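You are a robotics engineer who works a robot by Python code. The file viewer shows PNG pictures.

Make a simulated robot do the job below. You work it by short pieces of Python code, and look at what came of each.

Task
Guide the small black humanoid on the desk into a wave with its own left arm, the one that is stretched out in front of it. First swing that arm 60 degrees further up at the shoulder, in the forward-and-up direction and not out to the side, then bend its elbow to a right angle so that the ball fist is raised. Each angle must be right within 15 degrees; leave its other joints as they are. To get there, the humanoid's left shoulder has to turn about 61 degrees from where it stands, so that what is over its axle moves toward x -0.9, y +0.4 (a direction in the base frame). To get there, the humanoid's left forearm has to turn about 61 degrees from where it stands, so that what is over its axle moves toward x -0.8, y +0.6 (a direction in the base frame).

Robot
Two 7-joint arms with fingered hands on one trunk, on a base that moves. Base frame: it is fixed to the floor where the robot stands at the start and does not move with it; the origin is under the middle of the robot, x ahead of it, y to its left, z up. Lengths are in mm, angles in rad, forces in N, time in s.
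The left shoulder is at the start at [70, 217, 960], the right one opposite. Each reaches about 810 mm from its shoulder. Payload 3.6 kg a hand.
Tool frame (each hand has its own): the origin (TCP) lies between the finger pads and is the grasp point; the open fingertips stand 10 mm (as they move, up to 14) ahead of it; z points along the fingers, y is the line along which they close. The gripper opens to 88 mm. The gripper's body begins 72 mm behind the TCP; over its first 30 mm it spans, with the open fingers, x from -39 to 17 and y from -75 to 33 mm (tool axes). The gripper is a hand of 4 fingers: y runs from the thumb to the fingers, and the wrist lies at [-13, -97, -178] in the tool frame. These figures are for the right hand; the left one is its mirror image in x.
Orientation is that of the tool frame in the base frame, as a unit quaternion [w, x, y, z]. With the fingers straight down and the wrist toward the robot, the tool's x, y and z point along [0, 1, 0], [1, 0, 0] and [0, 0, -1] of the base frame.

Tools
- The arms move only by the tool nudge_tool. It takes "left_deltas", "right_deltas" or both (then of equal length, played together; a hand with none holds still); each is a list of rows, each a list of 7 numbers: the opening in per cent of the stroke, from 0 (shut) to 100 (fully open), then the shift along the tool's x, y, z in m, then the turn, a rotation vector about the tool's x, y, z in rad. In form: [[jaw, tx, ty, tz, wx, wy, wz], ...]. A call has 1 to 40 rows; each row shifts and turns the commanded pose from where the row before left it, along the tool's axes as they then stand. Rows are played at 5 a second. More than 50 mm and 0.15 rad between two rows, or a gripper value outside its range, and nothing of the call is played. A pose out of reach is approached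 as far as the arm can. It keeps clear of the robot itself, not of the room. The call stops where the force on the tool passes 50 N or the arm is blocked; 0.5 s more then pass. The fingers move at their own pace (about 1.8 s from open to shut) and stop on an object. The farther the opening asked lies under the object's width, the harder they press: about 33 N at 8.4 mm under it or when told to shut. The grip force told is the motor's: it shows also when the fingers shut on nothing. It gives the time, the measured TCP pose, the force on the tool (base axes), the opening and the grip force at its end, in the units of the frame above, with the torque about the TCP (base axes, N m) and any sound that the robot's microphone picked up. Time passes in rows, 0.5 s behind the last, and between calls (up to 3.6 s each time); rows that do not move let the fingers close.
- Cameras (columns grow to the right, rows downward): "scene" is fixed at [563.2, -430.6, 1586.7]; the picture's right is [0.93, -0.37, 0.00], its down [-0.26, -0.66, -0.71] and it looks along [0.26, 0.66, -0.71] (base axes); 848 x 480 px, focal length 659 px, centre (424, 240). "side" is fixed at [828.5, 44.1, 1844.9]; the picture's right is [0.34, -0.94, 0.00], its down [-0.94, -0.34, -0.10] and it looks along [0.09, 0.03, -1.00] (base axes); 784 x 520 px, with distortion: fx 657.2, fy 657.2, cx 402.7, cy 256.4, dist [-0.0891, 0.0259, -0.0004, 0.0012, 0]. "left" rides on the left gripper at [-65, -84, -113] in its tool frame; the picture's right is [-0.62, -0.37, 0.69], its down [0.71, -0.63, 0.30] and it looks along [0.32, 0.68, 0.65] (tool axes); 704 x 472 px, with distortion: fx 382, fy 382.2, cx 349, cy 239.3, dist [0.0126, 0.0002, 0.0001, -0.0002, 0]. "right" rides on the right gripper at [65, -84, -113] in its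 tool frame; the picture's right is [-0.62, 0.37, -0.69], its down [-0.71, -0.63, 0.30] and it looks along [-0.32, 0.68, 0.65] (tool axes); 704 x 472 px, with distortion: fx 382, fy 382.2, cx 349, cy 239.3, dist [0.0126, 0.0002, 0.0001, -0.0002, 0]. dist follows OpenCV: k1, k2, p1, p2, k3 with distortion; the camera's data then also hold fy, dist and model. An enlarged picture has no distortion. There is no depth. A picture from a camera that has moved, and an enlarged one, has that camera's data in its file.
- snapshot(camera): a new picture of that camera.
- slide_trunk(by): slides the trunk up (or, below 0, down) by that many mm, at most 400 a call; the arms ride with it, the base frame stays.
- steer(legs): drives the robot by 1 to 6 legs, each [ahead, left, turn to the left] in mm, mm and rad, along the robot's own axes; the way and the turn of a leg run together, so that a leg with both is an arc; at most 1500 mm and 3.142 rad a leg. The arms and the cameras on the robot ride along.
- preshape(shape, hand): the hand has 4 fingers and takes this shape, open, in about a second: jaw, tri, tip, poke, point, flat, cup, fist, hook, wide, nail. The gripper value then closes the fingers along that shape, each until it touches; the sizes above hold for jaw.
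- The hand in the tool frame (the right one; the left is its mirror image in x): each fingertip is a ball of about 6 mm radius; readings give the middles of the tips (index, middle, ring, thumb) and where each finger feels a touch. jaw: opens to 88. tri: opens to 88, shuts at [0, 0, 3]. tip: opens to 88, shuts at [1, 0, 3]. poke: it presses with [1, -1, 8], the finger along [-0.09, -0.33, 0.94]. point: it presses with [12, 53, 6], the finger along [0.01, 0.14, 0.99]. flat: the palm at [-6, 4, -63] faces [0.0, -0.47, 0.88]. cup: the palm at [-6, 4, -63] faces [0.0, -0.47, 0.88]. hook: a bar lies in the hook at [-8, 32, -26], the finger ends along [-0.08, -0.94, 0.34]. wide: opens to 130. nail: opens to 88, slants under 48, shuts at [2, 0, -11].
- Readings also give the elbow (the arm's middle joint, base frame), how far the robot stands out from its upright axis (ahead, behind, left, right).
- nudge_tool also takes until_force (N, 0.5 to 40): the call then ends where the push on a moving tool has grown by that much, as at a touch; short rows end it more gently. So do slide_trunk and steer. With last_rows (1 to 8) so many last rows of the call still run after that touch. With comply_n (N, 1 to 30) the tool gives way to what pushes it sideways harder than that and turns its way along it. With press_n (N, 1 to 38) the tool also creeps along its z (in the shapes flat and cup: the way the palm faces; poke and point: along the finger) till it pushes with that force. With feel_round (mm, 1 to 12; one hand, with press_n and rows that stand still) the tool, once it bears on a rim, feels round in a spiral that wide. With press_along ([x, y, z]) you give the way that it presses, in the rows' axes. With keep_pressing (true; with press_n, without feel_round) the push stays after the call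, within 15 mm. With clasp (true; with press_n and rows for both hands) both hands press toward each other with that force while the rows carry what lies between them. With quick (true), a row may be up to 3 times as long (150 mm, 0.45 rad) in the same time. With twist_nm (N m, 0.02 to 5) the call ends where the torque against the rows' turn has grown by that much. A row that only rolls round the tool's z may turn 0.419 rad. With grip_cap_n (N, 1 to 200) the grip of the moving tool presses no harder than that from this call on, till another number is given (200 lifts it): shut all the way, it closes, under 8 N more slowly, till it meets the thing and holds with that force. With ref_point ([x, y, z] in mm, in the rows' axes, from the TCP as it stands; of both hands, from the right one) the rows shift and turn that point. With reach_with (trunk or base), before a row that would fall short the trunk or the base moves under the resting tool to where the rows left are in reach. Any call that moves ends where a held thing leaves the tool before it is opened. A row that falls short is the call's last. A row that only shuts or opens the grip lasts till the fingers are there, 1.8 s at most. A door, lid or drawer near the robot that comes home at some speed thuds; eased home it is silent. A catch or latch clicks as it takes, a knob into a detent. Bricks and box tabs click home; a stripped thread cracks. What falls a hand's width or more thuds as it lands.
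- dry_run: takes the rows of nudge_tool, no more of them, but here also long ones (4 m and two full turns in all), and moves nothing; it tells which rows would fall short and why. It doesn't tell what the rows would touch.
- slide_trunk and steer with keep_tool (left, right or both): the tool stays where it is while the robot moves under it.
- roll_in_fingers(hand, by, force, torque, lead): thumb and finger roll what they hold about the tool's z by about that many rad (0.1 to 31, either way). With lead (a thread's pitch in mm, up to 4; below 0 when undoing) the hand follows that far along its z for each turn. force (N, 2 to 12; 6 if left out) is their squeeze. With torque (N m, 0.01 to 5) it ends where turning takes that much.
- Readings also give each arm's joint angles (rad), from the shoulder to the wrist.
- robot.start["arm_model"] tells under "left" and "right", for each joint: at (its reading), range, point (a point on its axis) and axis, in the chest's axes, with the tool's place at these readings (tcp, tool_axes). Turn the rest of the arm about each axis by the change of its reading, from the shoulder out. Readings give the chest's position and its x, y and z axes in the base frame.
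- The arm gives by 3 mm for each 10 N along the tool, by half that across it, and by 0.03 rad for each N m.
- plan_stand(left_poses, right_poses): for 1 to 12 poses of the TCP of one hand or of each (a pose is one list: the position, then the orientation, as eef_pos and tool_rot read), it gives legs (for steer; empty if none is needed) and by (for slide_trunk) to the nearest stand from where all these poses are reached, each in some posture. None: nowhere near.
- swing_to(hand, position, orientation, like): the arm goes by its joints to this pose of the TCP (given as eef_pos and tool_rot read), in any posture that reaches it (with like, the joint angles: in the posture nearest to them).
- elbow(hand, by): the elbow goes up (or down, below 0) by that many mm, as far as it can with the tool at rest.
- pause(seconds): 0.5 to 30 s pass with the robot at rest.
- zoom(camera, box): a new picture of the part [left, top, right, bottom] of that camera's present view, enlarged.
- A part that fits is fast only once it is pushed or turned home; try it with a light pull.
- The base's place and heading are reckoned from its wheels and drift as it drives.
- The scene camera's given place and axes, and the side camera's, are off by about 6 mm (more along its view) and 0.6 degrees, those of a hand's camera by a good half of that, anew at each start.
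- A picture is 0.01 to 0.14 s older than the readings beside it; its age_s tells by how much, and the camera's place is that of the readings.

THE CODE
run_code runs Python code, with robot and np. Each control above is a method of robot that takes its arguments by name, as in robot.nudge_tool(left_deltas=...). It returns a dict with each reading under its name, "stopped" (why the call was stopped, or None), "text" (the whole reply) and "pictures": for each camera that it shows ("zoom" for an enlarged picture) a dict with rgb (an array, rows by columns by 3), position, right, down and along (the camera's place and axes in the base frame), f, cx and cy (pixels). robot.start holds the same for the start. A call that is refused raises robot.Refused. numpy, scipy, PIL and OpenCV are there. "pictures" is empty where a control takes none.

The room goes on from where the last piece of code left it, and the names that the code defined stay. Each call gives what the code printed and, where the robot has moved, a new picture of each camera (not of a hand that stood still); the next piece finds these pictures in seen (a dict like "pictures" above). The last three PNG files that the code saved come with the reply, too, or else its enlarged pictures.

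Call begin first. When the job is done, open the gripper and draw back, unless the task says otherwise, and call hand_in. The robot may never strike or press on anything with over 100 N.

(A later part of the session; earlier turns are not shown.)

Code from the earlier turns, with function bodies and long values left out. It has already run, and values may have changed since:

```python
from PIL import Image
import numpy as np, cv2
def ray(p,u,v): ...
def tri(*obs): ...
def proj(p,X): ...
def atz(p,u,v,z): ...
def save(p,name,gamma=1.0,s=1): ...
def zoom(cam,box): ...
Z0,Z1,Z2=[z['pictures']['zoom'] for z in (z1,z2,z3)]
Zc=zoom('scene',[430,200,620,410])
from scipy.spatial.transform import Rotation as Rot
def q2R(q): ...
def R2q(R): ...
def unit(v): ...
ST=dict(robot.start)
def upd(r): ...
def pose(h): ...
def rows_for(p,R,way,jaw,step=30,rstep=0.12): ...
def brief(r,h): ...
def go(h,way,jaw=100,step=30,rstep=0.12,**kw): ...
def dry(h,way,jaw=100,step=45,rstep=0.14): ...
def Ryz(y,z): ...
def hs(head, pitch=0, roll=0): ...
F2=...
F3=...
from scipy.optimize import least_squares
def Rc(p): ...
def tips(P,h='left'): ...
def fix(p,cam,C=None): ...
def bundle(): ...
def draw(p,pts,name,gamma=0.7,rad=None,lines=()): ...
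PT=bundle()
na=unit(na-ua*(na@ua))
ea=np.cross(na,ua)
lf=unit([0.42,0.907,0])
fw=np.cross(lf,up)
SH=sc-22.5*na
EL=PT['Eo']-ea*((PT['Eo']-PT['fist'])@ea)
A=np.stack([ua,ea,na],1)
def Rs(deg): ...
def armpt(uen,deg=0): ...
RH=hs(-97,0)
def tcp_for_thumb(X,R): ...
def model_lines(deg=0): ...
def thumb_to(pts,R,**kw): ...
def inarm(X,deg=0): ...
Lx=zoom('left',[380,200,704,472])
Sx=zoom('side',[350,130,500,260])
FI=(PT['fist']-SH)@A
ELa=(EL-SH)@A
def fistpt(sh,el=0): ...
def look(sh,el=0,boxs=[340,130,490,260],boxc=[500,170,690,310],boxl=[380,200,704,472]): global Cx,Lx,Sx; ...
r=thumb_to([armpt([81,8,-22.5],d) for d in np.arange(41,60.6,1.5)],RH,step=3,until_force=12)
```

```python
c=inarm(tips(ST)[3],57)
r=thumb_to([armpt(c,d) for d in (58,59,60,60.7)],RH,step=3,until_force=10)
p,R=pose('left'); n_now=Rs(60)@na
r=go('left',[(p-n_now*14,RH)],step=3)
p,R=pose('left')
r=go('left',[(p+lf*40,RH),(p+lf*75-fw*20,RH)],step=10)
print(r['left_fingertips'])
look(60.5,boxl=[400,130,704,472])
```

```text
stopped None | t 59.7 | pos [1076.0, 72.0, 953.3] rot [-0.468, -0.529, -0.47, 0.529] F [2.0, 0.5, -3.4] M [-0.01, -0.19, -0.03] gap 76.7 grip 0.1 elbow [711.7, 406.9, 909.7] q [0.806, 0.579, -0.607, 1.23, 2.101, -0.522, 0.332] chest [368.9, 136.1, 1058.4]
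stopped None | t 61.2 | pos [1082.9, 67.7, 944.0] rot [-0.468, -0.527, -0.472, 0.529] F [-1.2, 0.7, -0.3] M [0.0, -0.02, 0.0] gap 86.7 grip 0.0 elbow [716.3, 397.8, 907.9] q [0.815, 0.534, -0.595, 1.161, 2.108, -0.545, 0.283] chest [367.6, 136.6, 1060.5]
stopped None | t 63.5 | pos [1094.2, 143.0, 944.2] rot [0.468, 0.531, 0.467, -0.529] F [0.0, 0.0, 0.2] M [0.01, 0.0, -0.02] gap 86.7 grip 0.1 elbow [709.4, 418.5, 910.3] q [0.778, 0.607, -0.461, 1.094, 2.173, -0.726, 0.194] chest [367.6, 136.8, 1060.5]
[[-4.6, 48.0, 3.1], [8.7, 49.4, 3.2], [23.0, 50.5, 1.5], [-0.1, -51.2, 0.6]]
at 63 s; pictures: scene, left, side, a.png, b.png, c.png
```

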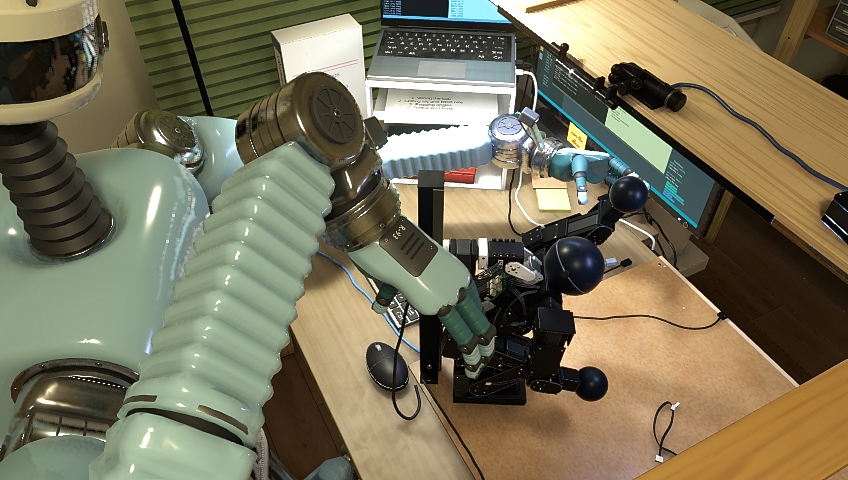

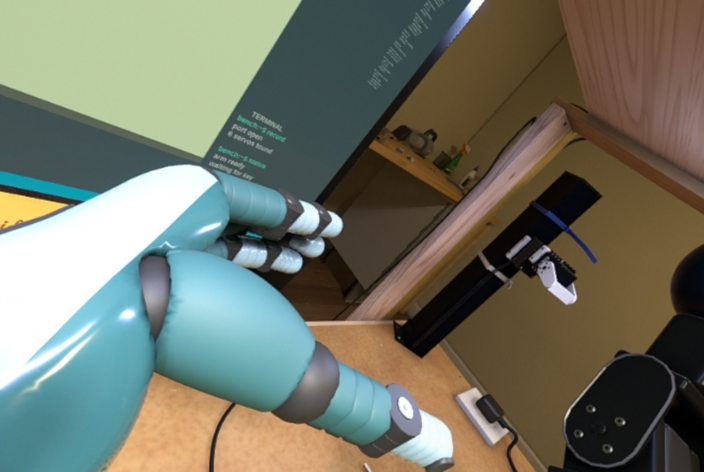

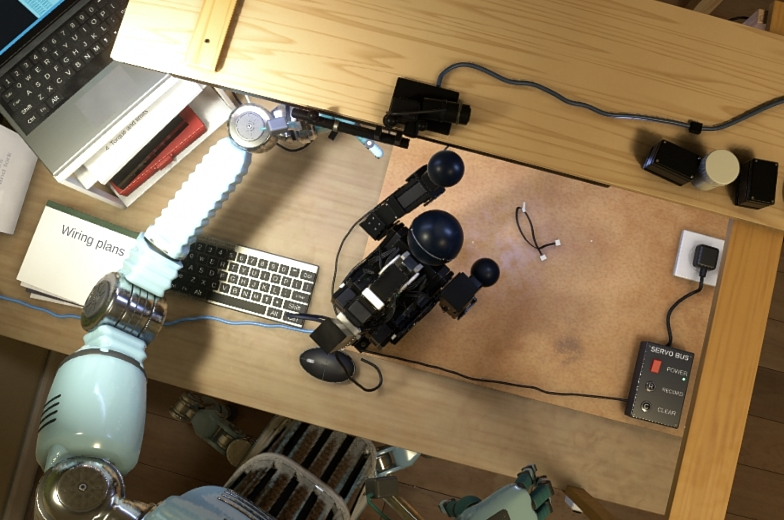

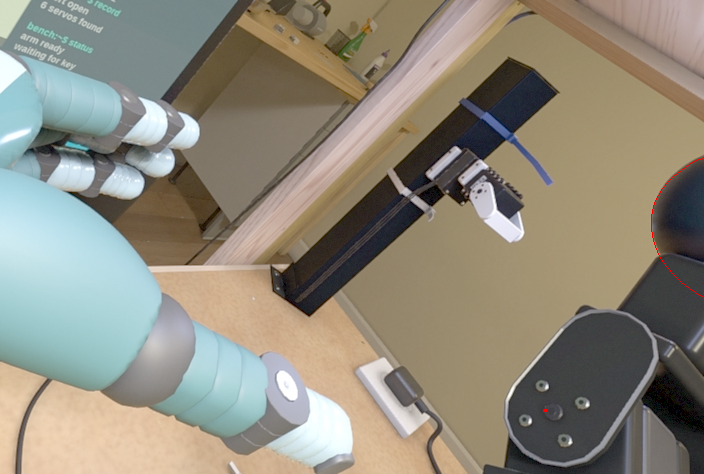

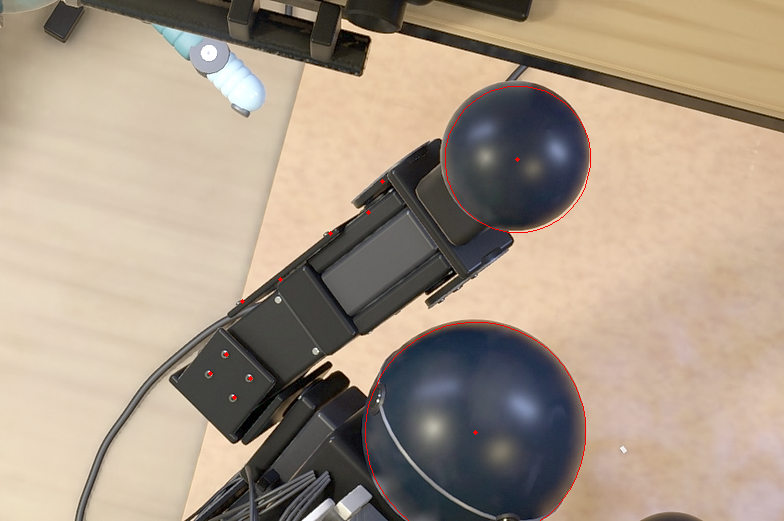

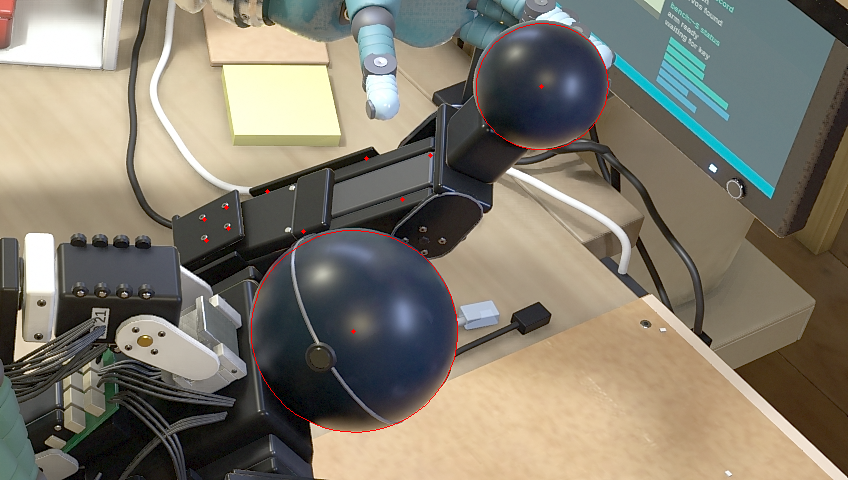

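```python
SHD=60.5
B0=fistpt(SHD,0); E1=armpt(ELa,SHD); e1=Rs(SHD)@ea
print('ball tri',tri((Sx,516,156),(Cx,541,86)),B0.round(1),'E',E1.round(1),'e',e1.round(3))
def Re(d): return Rot.from_rotvec(-e1*np.radians(d)).as_matrix()
RG=hs(-112,-5,12)
print(RG.round(2))
for d in (0,20,40,61):
    R=Re(d)@RG; p=fistpt(SHD,d)
    print(d,'tcp',p.round(),'wrist',(p+R@[13,-97,-178]).round(),'cam',(p+R@[-65,-84,-113]).round(),'fingerback',(p+R@[-10,62,-20]).round())
pre=B0-RG[:,2]*65
print('pre',pre.round(),'wrist',(pre+RG@[13,-97,-178]).round(),'cam',(pre+RG@[-65,-84,-113]).round())
print('shelf underside corner', tri((fix(F2,'left'),595,53),(fix(F3,'left'),648,22)))
W=[([1065,150,985],hs(-105,-3,6)),(pre,RG)]
dry('left',W+[(B0,RG)]+[(fistpt(SHD,d),Re(d)@RG) for d in (15,30,45,64)])
```

```text
ball tri (array([1034.2170765 ,   52.5186739 , 1037.15039407]), [0.2, 0.2]) [1033.3   51.7 1038. ] E [1013.9   74.5  967.3] e [0.568 0.816 0.107]
[[ 0.16  0.91 -0.37]
 [-0.16 -0.35 -0.92]
 [-0.97  0.21  0.09]]
0 tcp [1033.   52. 1038.] wrist [1013.  248.  990.] cam [ 988.  196. 1074.] fingerback [1096.   50. 1059.]
20 tcp [1012.   66. 1044.] wrist [1018.  249.  955.] cam [ 968.  215. 1038.] fingerback [1066.   68. 1081.]
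40 tcp [ 990.   82. 1040.] wrist [1033.  243.  924.] cam [959. 226. 994.] fingerback [1032.   91. 1090.]
61 tcp [ 971.   97. 1027.] wrist [1056.  230.  899.] cam [965. 229. 946.] fingerback [ 997.  116. 1084.]
pre [1058.  112. 1032.] wrist [1037.  308.  984.] cam [1013.  256. 1068.]
shelf underside corner (array([1076.87529268, -297.58209891, 1142.53235651]), [4.1, 4.1])
15 every row is in reach
left fingertips at the last pose, as now bent (base frame): [[979.0, 100.0, 1072.0], [989.0, 91.0, 1069.0], [1001.0, 84.0, 1068.0], [954.0, 100.0, 976.0]]
at 63 s; pictures: scene, side
```

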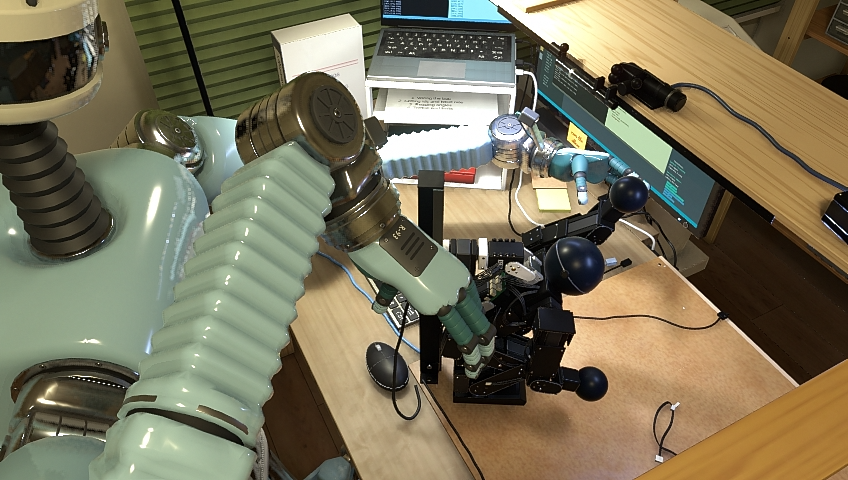

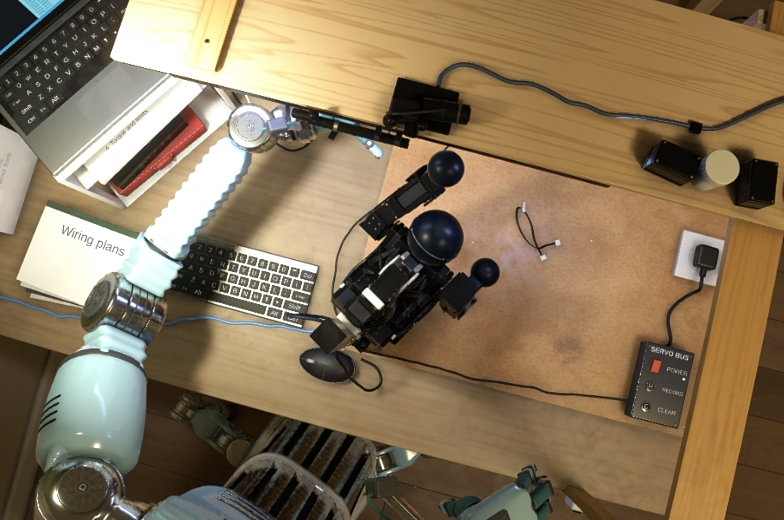

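```python
r=go('left',W[:1],step=12,rstep=0.06,until_force=8)
r=upd(robot.preshape(shape='tri',hand='left')); print(r['left_fingertips'],r['left_finger_gap'])
r=go('left',W[1:],jaw=90,step=10,rstep=0.06,until_force=8); print(r['left_fingertips'])
look(60.5,boxl=[260,130,704,472])
```

```text
stopped None | t 66.0 | pos [1065.9, 150.6, 984.7] rot [0.471, 0.568, 0.389, -0.551] F [0.0, 0.2, -0.5] M [-0.01, 0.02, 0.02] gap 86.7 grip 0.0 elbow [707.4, 423.1, 911.8] q [0.768, 0.611, -0.374, 1.133, 2.248, -0.881, 0.12] chest [367.6, 136.7, 1060.5]
[[-6.4, 49.1, 2.3], [7.5, 49.3, 3.6], [20.7, -7.3, -42.3], [0.1, -49.4, 0.3]] 86.6
stopped None | t 69.8 | pos [1058.6, 112.7, 1033.8] rot [0.474, 0.597, 0.317, -0.565] F [0.1, -0.5, 0.1] M [0.03, 0.01, -0.03] gap 78.9 grip 0.1 elbow [733.1, 390.9, 928.3] q [0.904, 0.508, -0.398, 1.035, 2.285, -0.969, 0.054] chest [368.5, 135.4, 1060.4]
[[-7.0, 45.5, 2.9], [7.1, 45.1, 4.0], [20.8, -6.0, -45.6], [-0.2, -46.1, 3.3]]
at 70 s; pictures: scene, left, side, a.png, b.png, c.png
```

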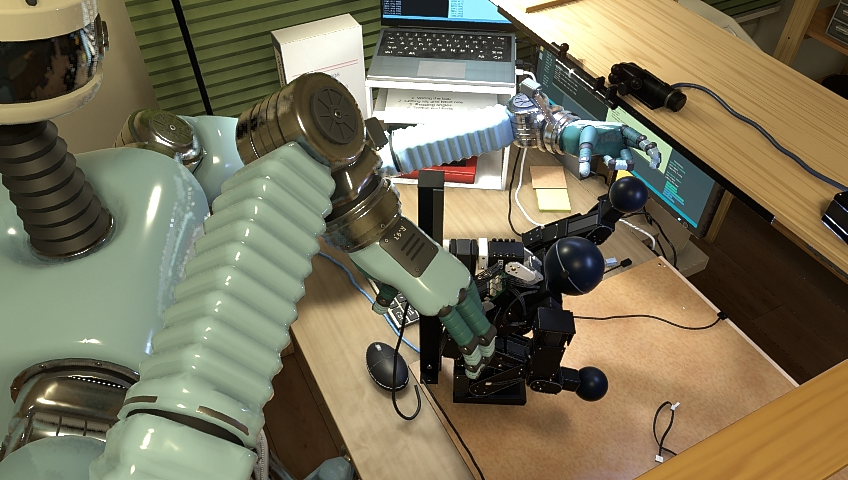

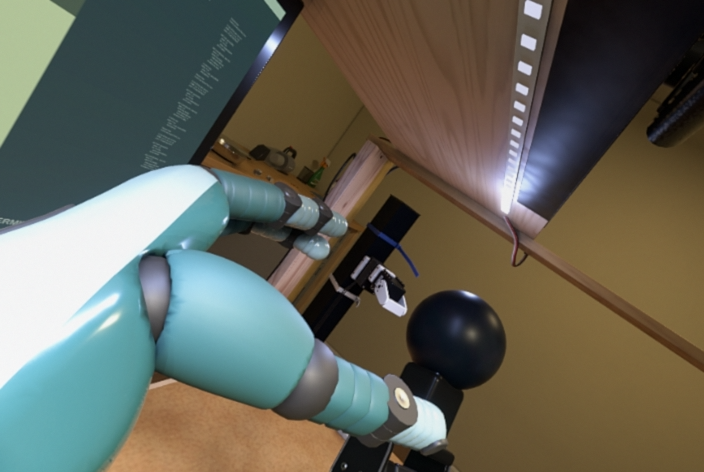

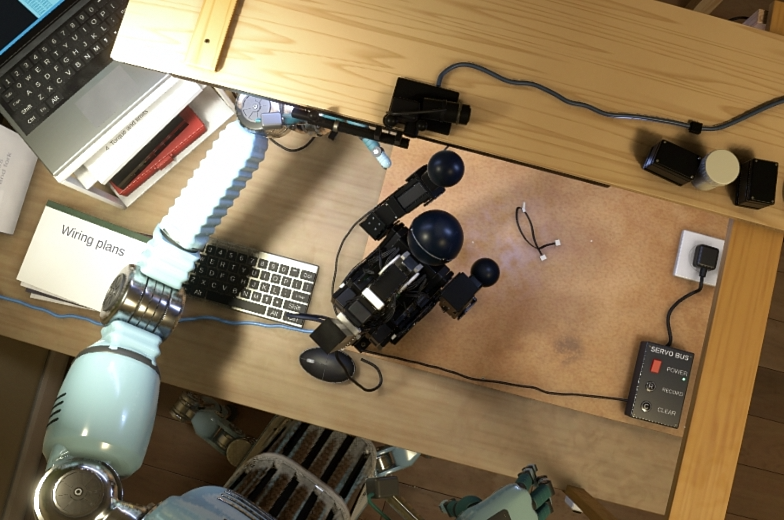

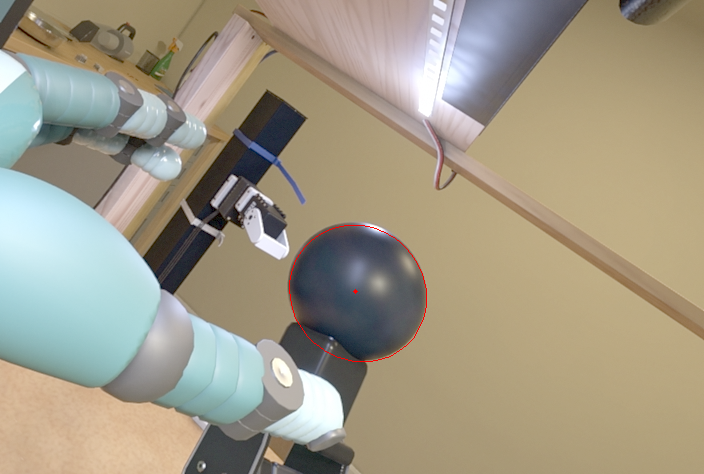

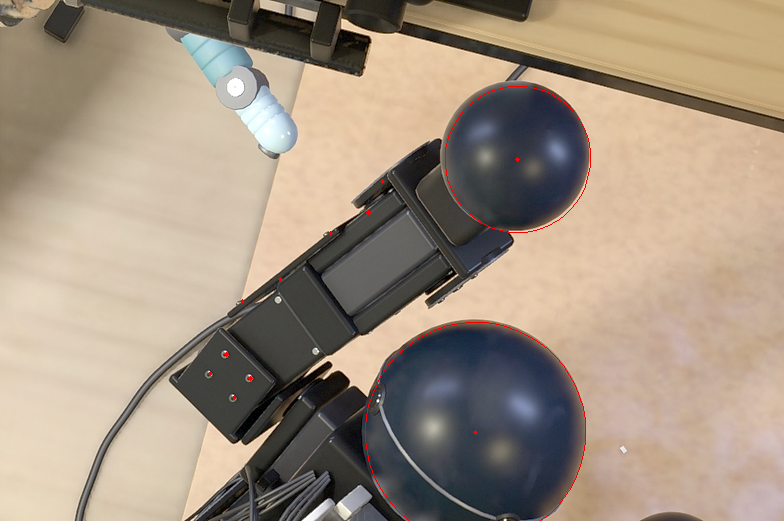

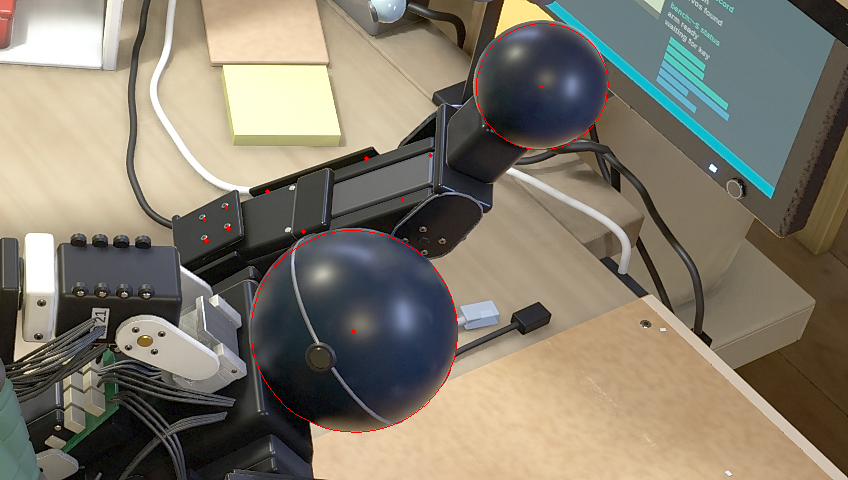

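```python
B0m=tri((Sx,516,156),(Cx,541,86),(Lx,355,291))[0]; print(B0m)
PG=B0m-RG[:,2]*3
r=go('left',[(PG-RG[:,2]*25,RG)],jaw=85,step=8,until_force=3)
if not r['stopped']: r=go('left',[(PG,RG)],jaw=80,step=4,until_force=2.5)
p,R=pose('left'); print('ball in tool',(R.T@(B0m-p)).round(1),r['left_fingertips'],[l for l in r['text'].split('\n') if 'touch' in l or 'sound' in l])
look(60.5,boxl=[260,170,600,472],boxs=[360,110,510,230],boxc=[530,140,700,270])
```

```text
[1033.69185825   52.23942349 1037.89663461]
stopped None | t 71.7 | pos [1044.6, 77.9, 1035.1] rot [0.474, 0.596, 0.318, -0.565] F [-0.3, 0.3, 0.3] M [-0.02, 0.03, -0.02] gap 77.2 grip 0.1 elbow [727.9, 385.9, 921.7] q [0.867, 0.48, -0.421, 1.134, 2.246, -0.876, 0.091] chest [368.5, 135.4, 1060.4]
stopped None | t 73.5 | pos [1034.2, 56.2, 1037.1] rot [0.475, 0.596, 0.319, -0.564] F [-0.5, 0.4, 0.4] M [-0.02, 0.05, 0.02] gap 68.6 grip 0.0 elbow [725.4, 383.2, 917.7] q [0.864, 0.475, -0.468, 1.189, 2.248, -0.805, 0.108] chest [368.5, 135.6, 1060.9]
ball in tool [-0.2  1.1  3.9] [[-6.9, 41.2, 2.4], [6.5, 40.6, 3.1], [21.3, -6.1, -46.1], [-0.2, -41.3, 2.1]] []
at 74 s; pictures: scene, left, side, a.png, b.png, c.png
```

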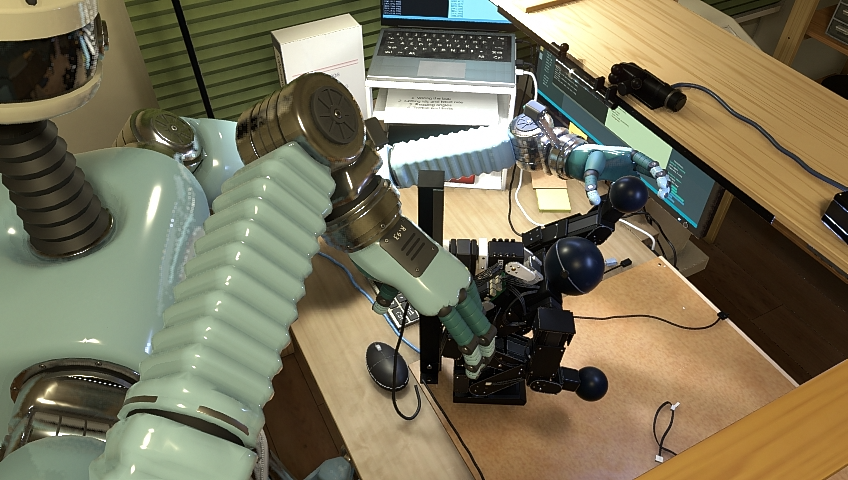

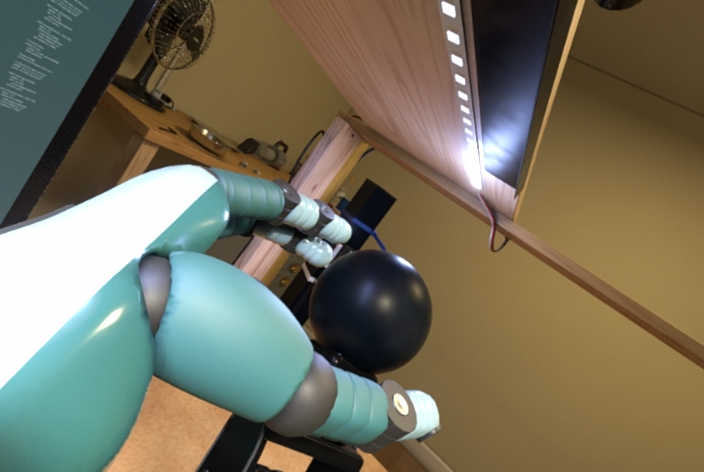

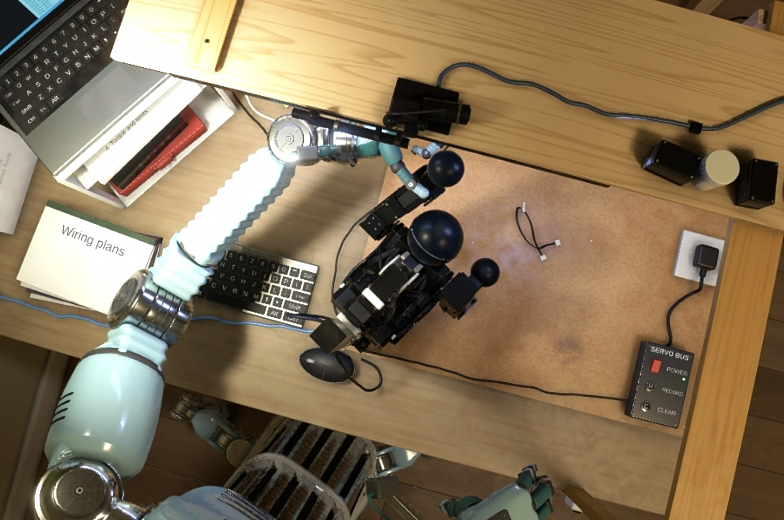

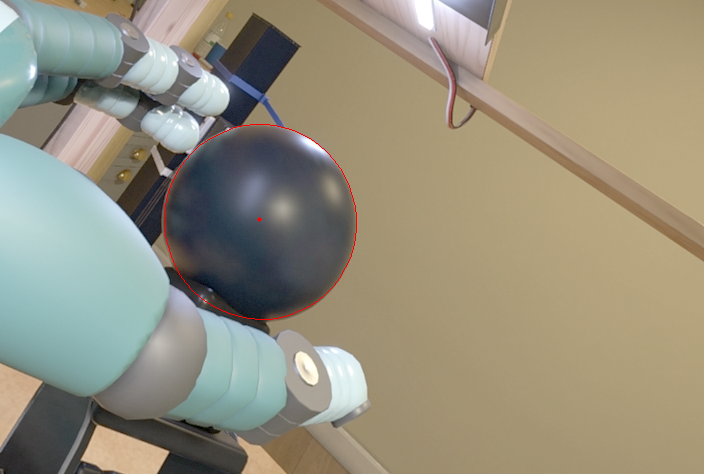

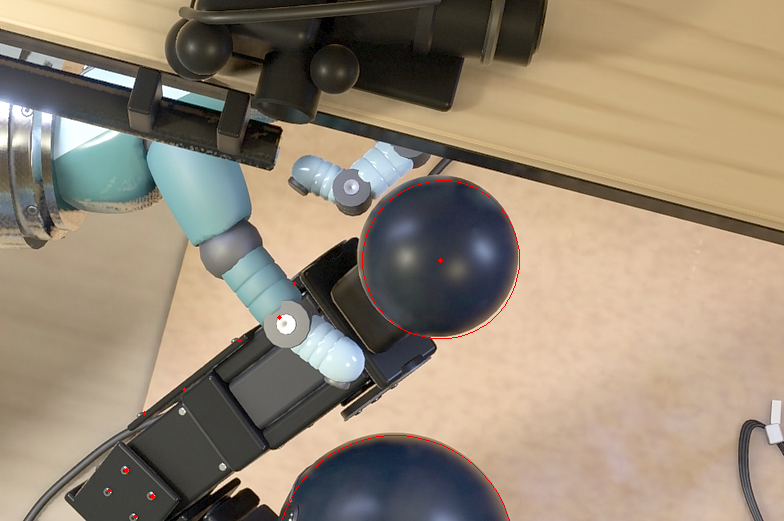

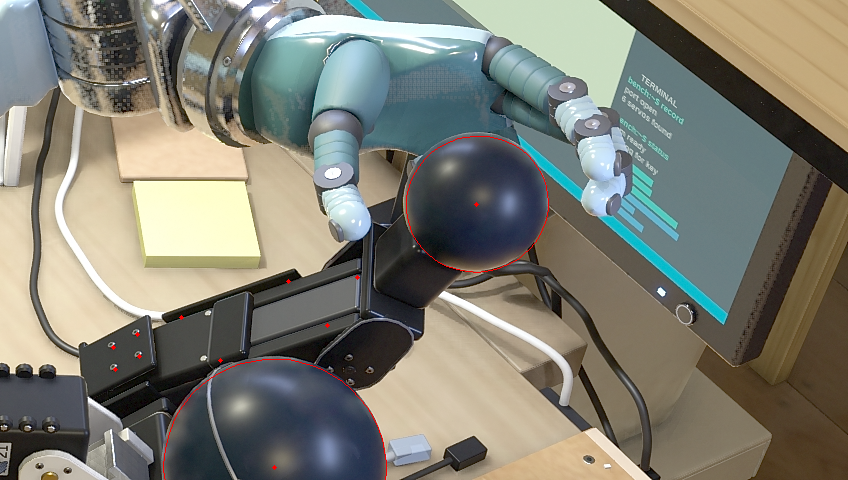

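```python
def touch(r): return [l for l in r['text'].split('\n') if 'touch' in l or 'sound' in l]
r=upd(robot.nudge_tool(left_deltas=[[72,0,0.0005,0.0012,0,0,0],[66,0,0.0005,0.0012,0,0,0],[62,0,0,0,0,0,0],[62,0,0,0,0,0,0]],grip_cap_n=16)); brief(r,'left'); print(r['left_fingertips'],touch(r))
r=upd(robot.nudge_tool(left_deltas=[[j,0,0,0,0,0,0] for j in (57,52,47,42,38,38,38)],grip_cap_n=16)); brief(r,'left'); print(r['left_fingertips'],touch(r))
p,R=pose('left'); print('ball in tool',(R.T@(B0m-p)).round(1))
look(60.5,boxl=[260,170,600,472],boxs=[340,120,490,250],boxc=[510,150,690,300])
```

```text
stopped None | t 75.0 | pos [1033.9, 54.1, 1036.0] rot [0.475, 0.596, 0.319, -0.564] F [-0.5, 0.0, -0.1] M [-0.04, 0.01, 0.0] gap 54.6 grip 0.0 elbow [727.3, 377.4, 915.9] q [0.867, 0.469, -0.468, 1.185, 2.244, -0.803, 0.108] chest [368.8, 135.4, 1060.9]
[[-6.5, 32.7, 3.0], [6.9, 32.4, 3.0], [20.7, -5.5, -45.9], [-0.3, -34.3, 3.8]] []
stopped None | t 77.1 | pos [1033.6, 53.8, 1036.2] rot [0.475, 0.596, 0.319, -0.564] F [-0.9, 1.3, 0.5] M [0.0, 0.01, 0.05] gap 38.5 grip 15.5 elbow [727.3, 377.4, 915.9] q [0.867, 0.468, -0.469, 1.187, 2.243, -0.801, 0.11] chest [368.6, 135.6, 1060.9]
[[-6.6, 26.5, 3.3], [7.8, 25.6, 2.5], [20.1, -5.0, -53.8], [-0.2, -28.0, 2.9]] ['left_touch: [[-6.0, 22.3, 3.5], [6.1, 22.1, 2.1], -, [-0.6, -23.9, 1.9]]']
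ball in tool [-1.4  1.   1.6]
at 77 s; pictures: scene, left, side, a.png, b.png, c.png
```

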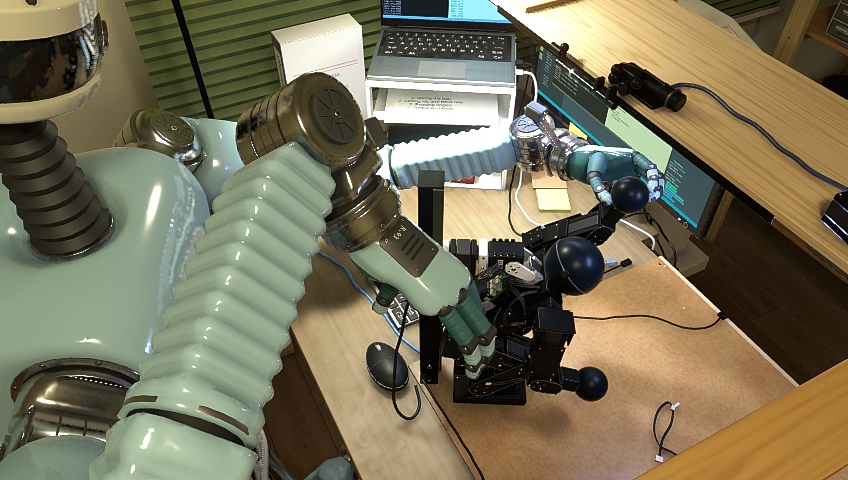

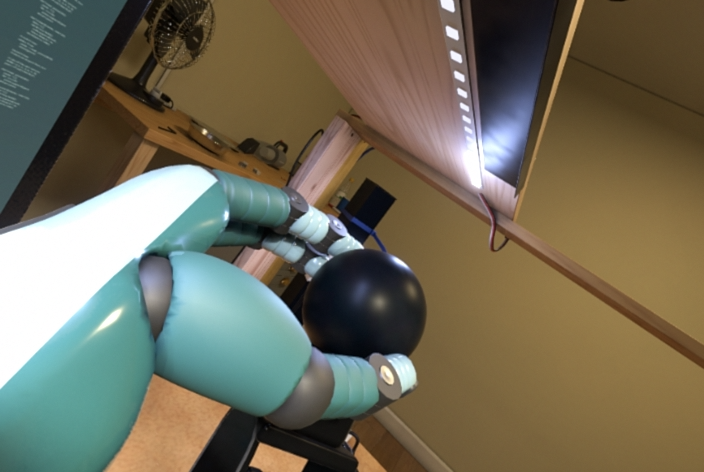

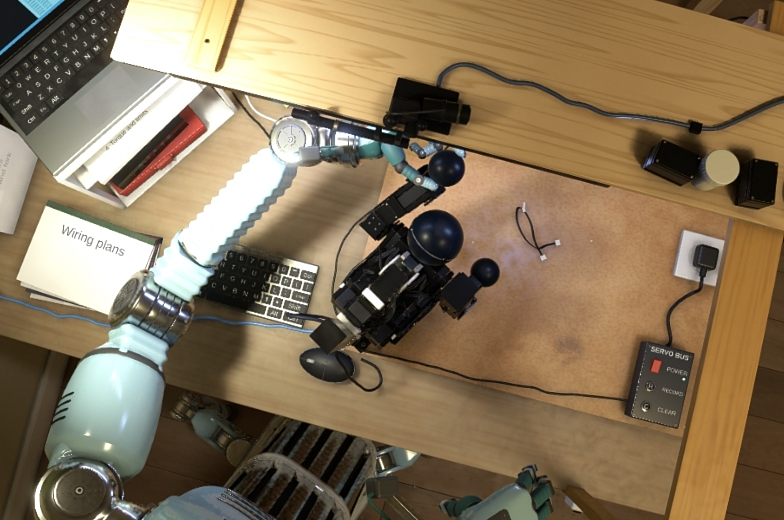

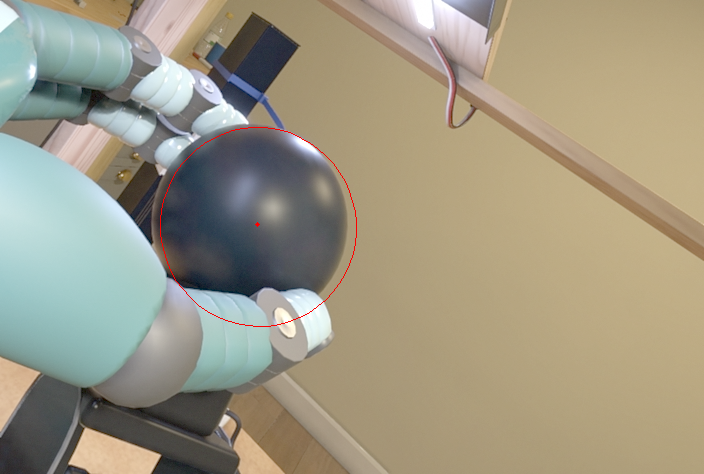

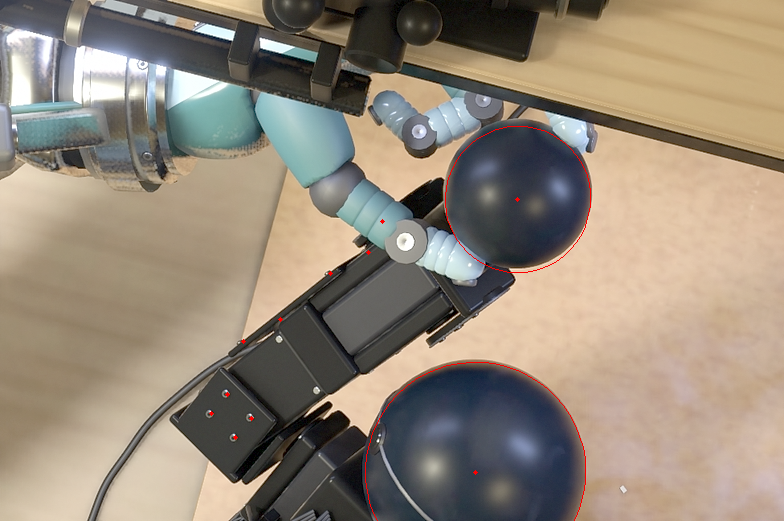

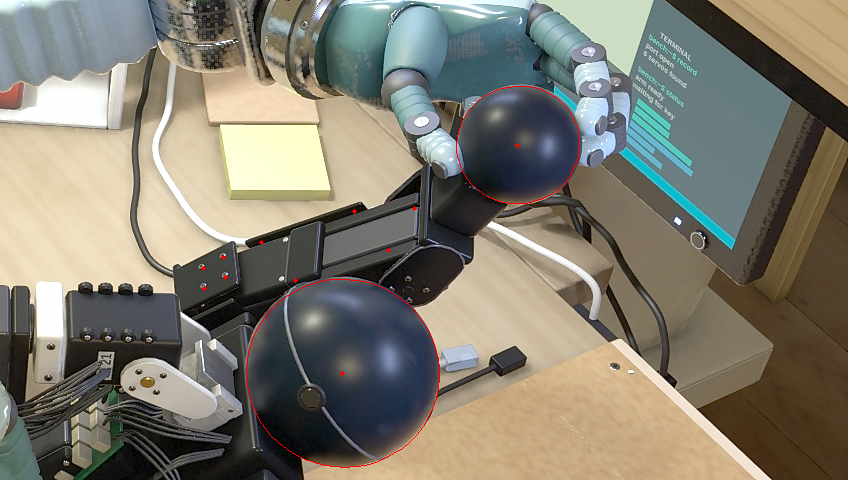

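```python
w1=tri((Sx,279,338),(Cx,285,239)); w2=tri((Sx,317,390),(Cx,289,279)); print(w1,w2)
W1=inarm(w1[0],SHD); W2=inarm(w2[0],SHD); print(W1,W2)
PG0,RG0=pose('left')
rad0=unit(B0-E1)
def arc(d,bias=1.5):
    return (E1+Re(d)@(PG0-rad0*bias-E1),Re(d)@RG0)
r=go('left',[arc(d,min(1.5,0.5*d)) for d in np.arange(1.5,15.1,1.5)],jaw=38,step=3,until_force=20); print(r['left_fingertips'],touch(r))
def look2(sh,el=0,boxs=[340,120,490,250],boxc=[510,150,690,300],boxl=[260,170,600,472]):
    global Lx,Sx,Cx
    pts=[fistpt(sh,el),PT['head'],armpt((PT['Eo']-SH)@A,sh),armpt(ELa-[0,23.6,0],sh),armpt(W1,sh),armpt(W2,sh)]+[armpt((PT[k]-SH)@A,sh) for k in('s1','s2','s3','s4','pA','pB','pC','pD')]
    rad=[23,38]+[0]*12
    Lx=fix(zoom('left',boxl),'left');draw(Lx,pts,'a.png',0.5,rad)
    Sx=fix(zoom('side',boxs),'side');draw(Sx,pts,'b.png',0.6,rad)
    Cx=fix(zoom('scene',boxc),'scene');draw(Cx,pts,'c.png',0.6,rad)
look2(60.5,14)
```

```text
(array([979.97837294, 114.84980272, 950.48571836]), [0.3, 0.3]) (array([968.97008073,  95.38437957, 948.24979025]), [1.4, 1.4])
[31.6 11.7 16.9] [ 33.4 -10.6  15.7]
stopped None | t 79.5 | pos [1019.0, 62.8, 1042.8] rot [0.542, 0.617, 0.216, -0.528] F [-0.1, -3.2, 2.4] M [0.05, 0.08, 0.04] gap 37.7 grip 15.7 elbow [716.9, 355.1, 898.6] q [0.799, 0.356, -0.305, 1.138, 2.339, -0.942, -0.216] chest [368.4, 134.9, 1060.9]
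[[-7.0, 26.8, 3.8], [8.5, 26.3, 2.9], [20.5, -4.1, -54.8], [-1.2, -25.2, 2.6]] ['left_touch: [[-7.9, 24.2, 2.9], [7.0, 22.7, 2.9], -, [-0.6, -23.1, 2.9]]']
at 79 s; pictures: scene, left, side, a.png, b.png, c.png
```

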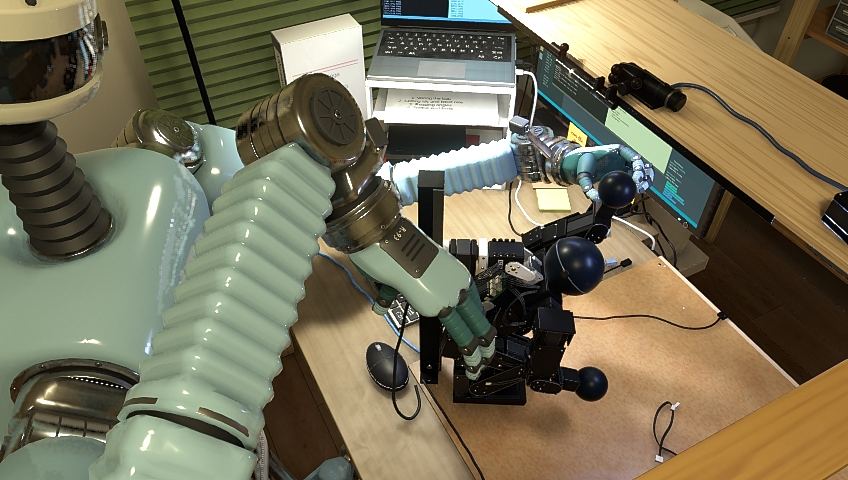

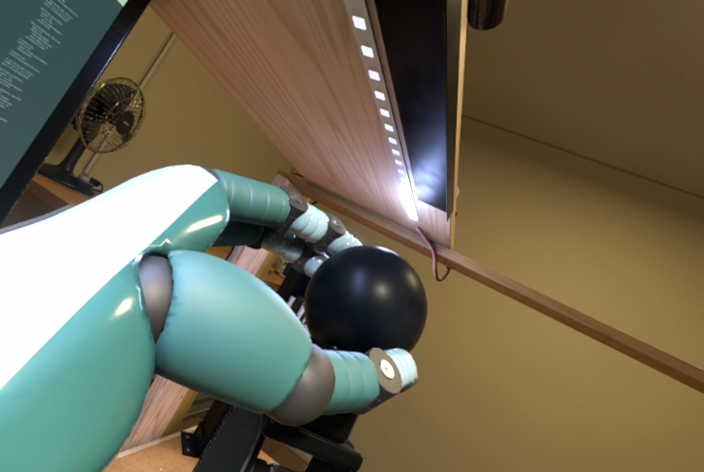

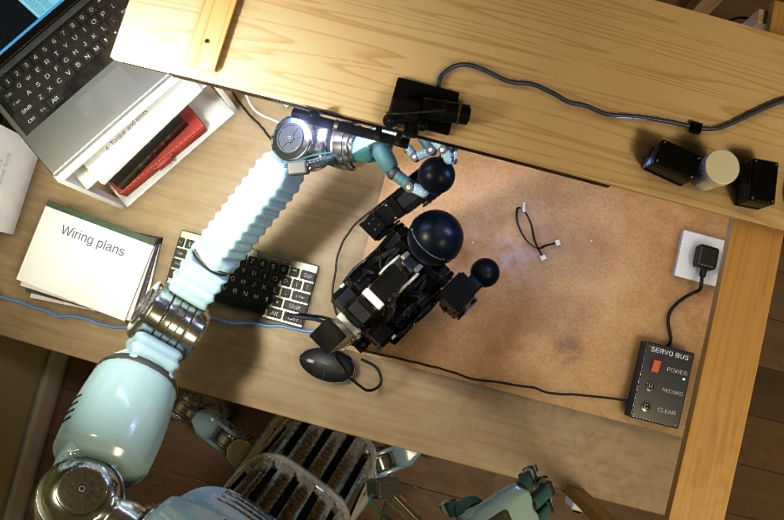

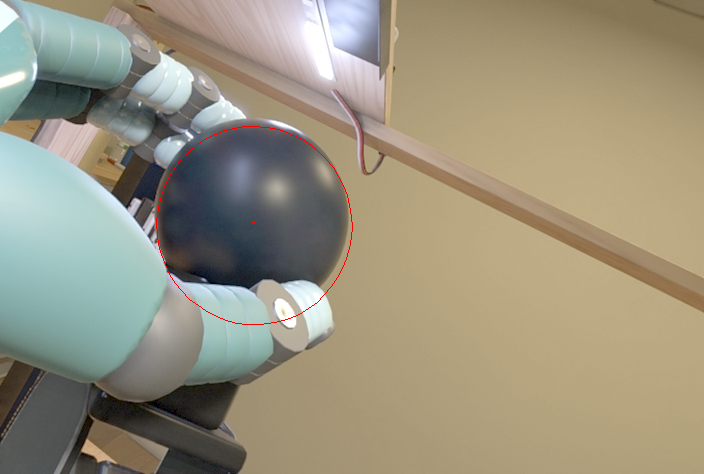

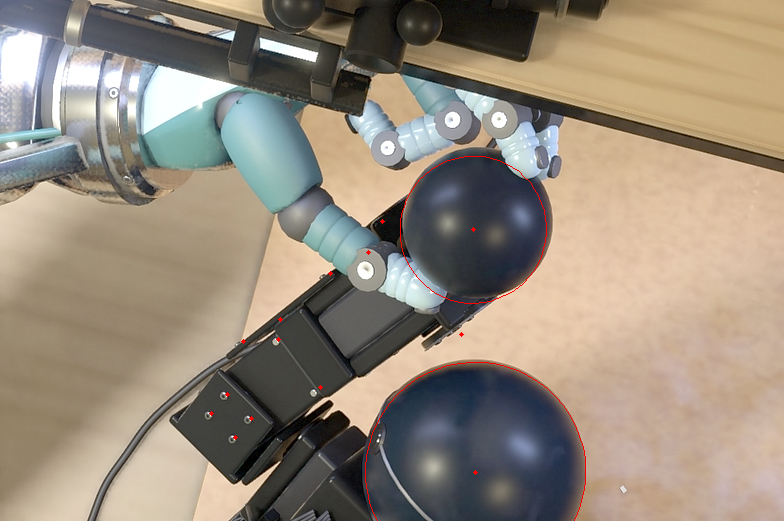

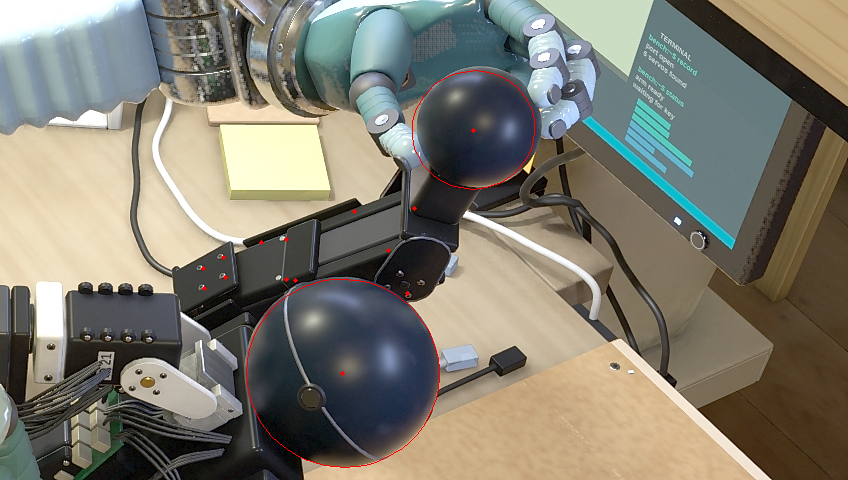

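```python
def fk(uen,sh,ro=0,el=None):
    x=np.array(uen,float)
    if el is not None: x=ELa+Rot.from_rotvec([0,-np.radians(el),0]).apply(x-ELa)
    return armpt(Rot.from_rotvec([0,0,np.radians(ro)]).apply(x),sh)
FEAT={'fist':FI,'w1':W1,'w2':W2,'Ei':ELa-[0,23.6,0]}
for k in('s1','s2','s3','s4','pA','pB','pC','pD','Eo'): FEAT[k]=(PT[k]-SH)@A
def fit(obs,x0=(60,0,10)):
    def res(x):
        o=[]
        for n,p,uv in obs:
            X=fk(FEAT[n],x[0],x[1],x[2] if n=='fist' else None)
            o.extend((proj(p,X)[0]-uv)*np.linalg.norm(X-p['position'])/p['f'])
        return o
    s=least_squares(res,x0); print('shoulder %.1f roll %.1f elbow %.1f (bend %.1f) rms %.2f mm'%(*s.x,s.x[2]+29.2,np.sqrt(np.mean(s.fun**2)))); return s.x
fit([('fist',Sx,(476,223)),('fist',Cx,(475,127)),('w1',Sx,(275,342)),('w2',Sx,(313,393)),('w1',Cx,(282,238)),('w2',Cx,(286,278))])
def arc(d,bias,lat=0):
    return (E1+Re(d)@(PG0-rad0*bias-E1)-e1*lat,Re(d)@RG0)
# continue from the last commanded pose
def go_cmd(start,way,jaw,**kw):
    rows=rows_for(start[0],start[1],way,jaw,3,0.05)
    r=upd(robot.nudge_tool(left_deltas=rows,**kw)); brief(r,'left'); print(r['left_fingertips'],touch(r)); return r
ds=np.arange(16.5,36.1,1.5)
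r=go_cmd(arc(15,1.5),[arc(d,min(4,1.5+0.4*(d-15)),min(1.5,0.3*(d-15))) for d in ds],38,until_force=20)
look2(61,33)
```

```text
shoulder 62.9 roll 0.4 elbow 9.1 (bend 38.3) rms 0.78 mm
stopped None | t 82.8 | pos [996.9, 77.3, 1038.3] rot [0.618, 0.634, 0.062, -0.46] F [0.0, -2.2, 4.2] M [0.04, 0.12, -0.01] gap 38.2 grip 16.4 elbow [719.8, 323.3, 894.2] q [0.813, 0.22, -0.157, 0.962, 2.443, -1.255, -0.611] chest [368.1, 135.4, 1060.9]
[[-7.4, 28.3, 4.0], [8.5, 26.3, 2.9], [20.5, -4.1, -54.8], [0.1, -26.4, 2.9]] ['left_touch: [[-6.4, 24.4, 3.3], [6.8, 22.6, 3.2], -, [-1.7, -22.3, 2.7]]']
at 83 s; pictures: scene, left, side, a.png, b.png, c.png
```

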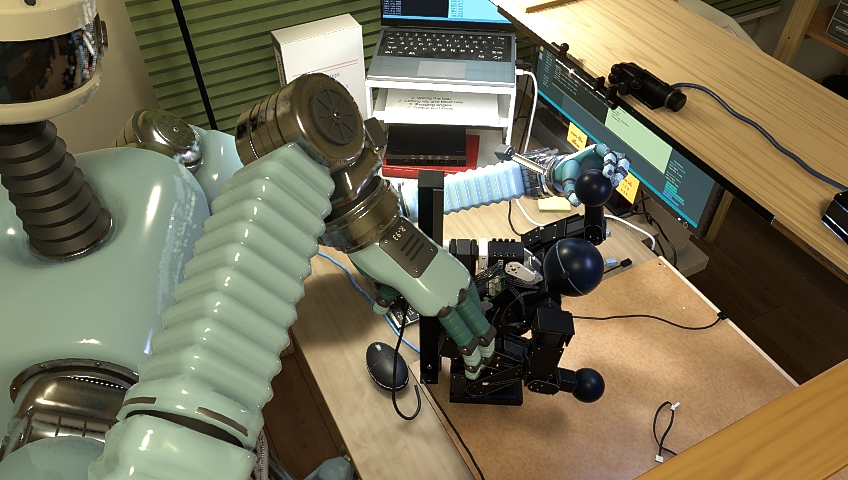

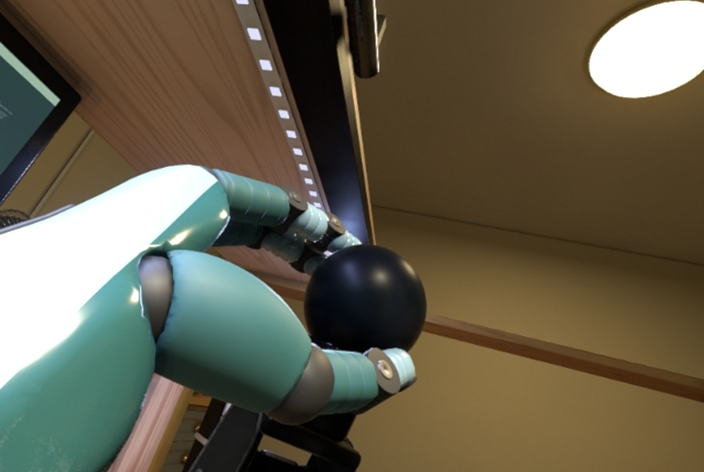

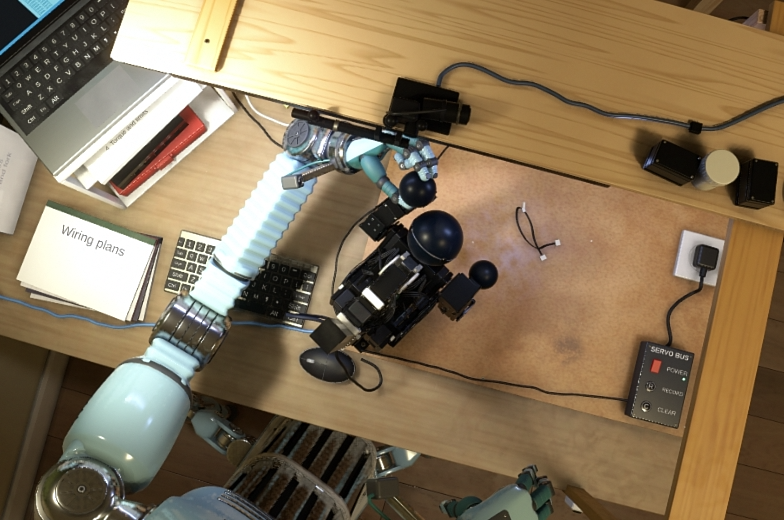

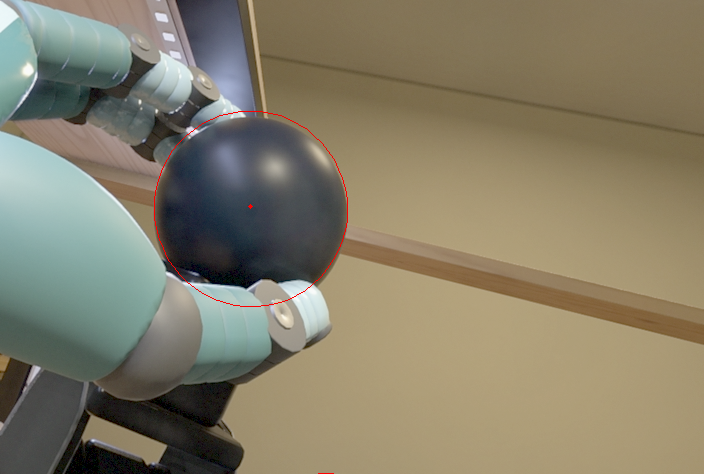

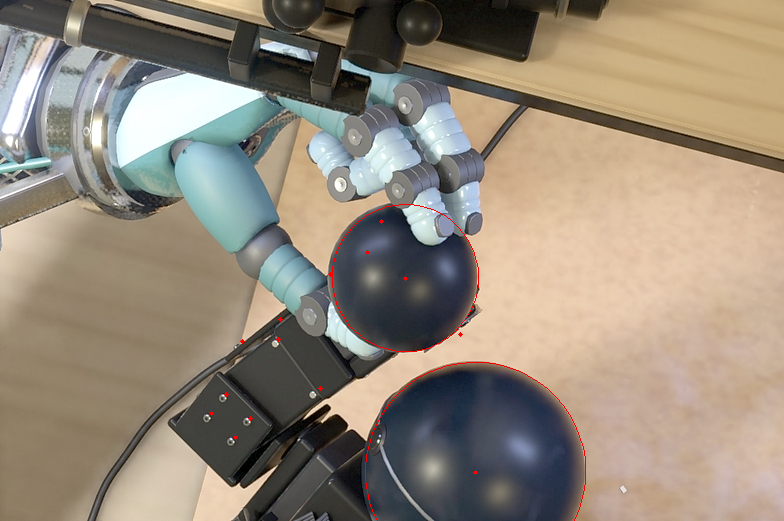

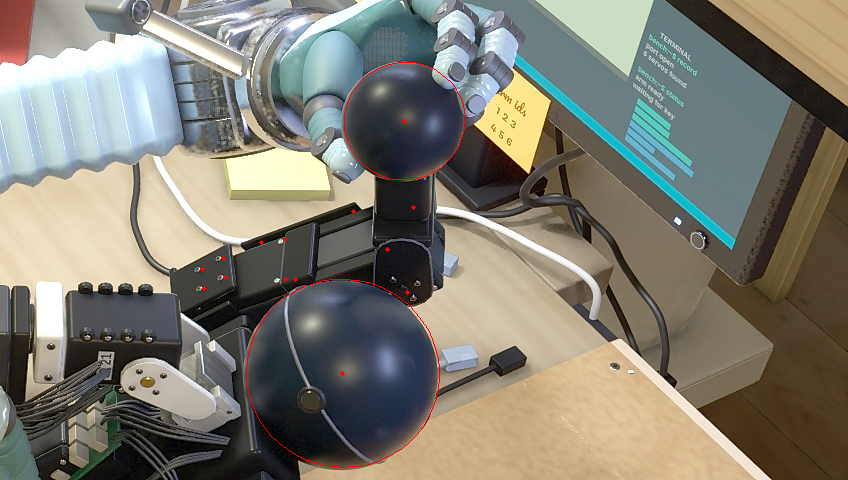

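```python
Zc2=zoom('scene',[430,200,620,410]); Z12=zoom('side',[290,120,530,380])
def blend(a,b,name,g=0.55):
    ga=cv2.cvtColor(a['rgb'],cv2.COLOR_RGB2GRAY);gb=cv2.cvtColor(b['rgb'],cv2.COLOR_RGB2GRAY)
    im=np.stack([ga,gb,gb],2); Image.fromarray((255*(im/255.)**g).astype(np.uint8)).save(name)
blend(Zc,Zc2,'a.png'); blend(Z1,Z12,'b.png'); save(Zc2,'c.png',0.55)
```

```text
at 83 s; pictures: a.png, b.png, c.png
```

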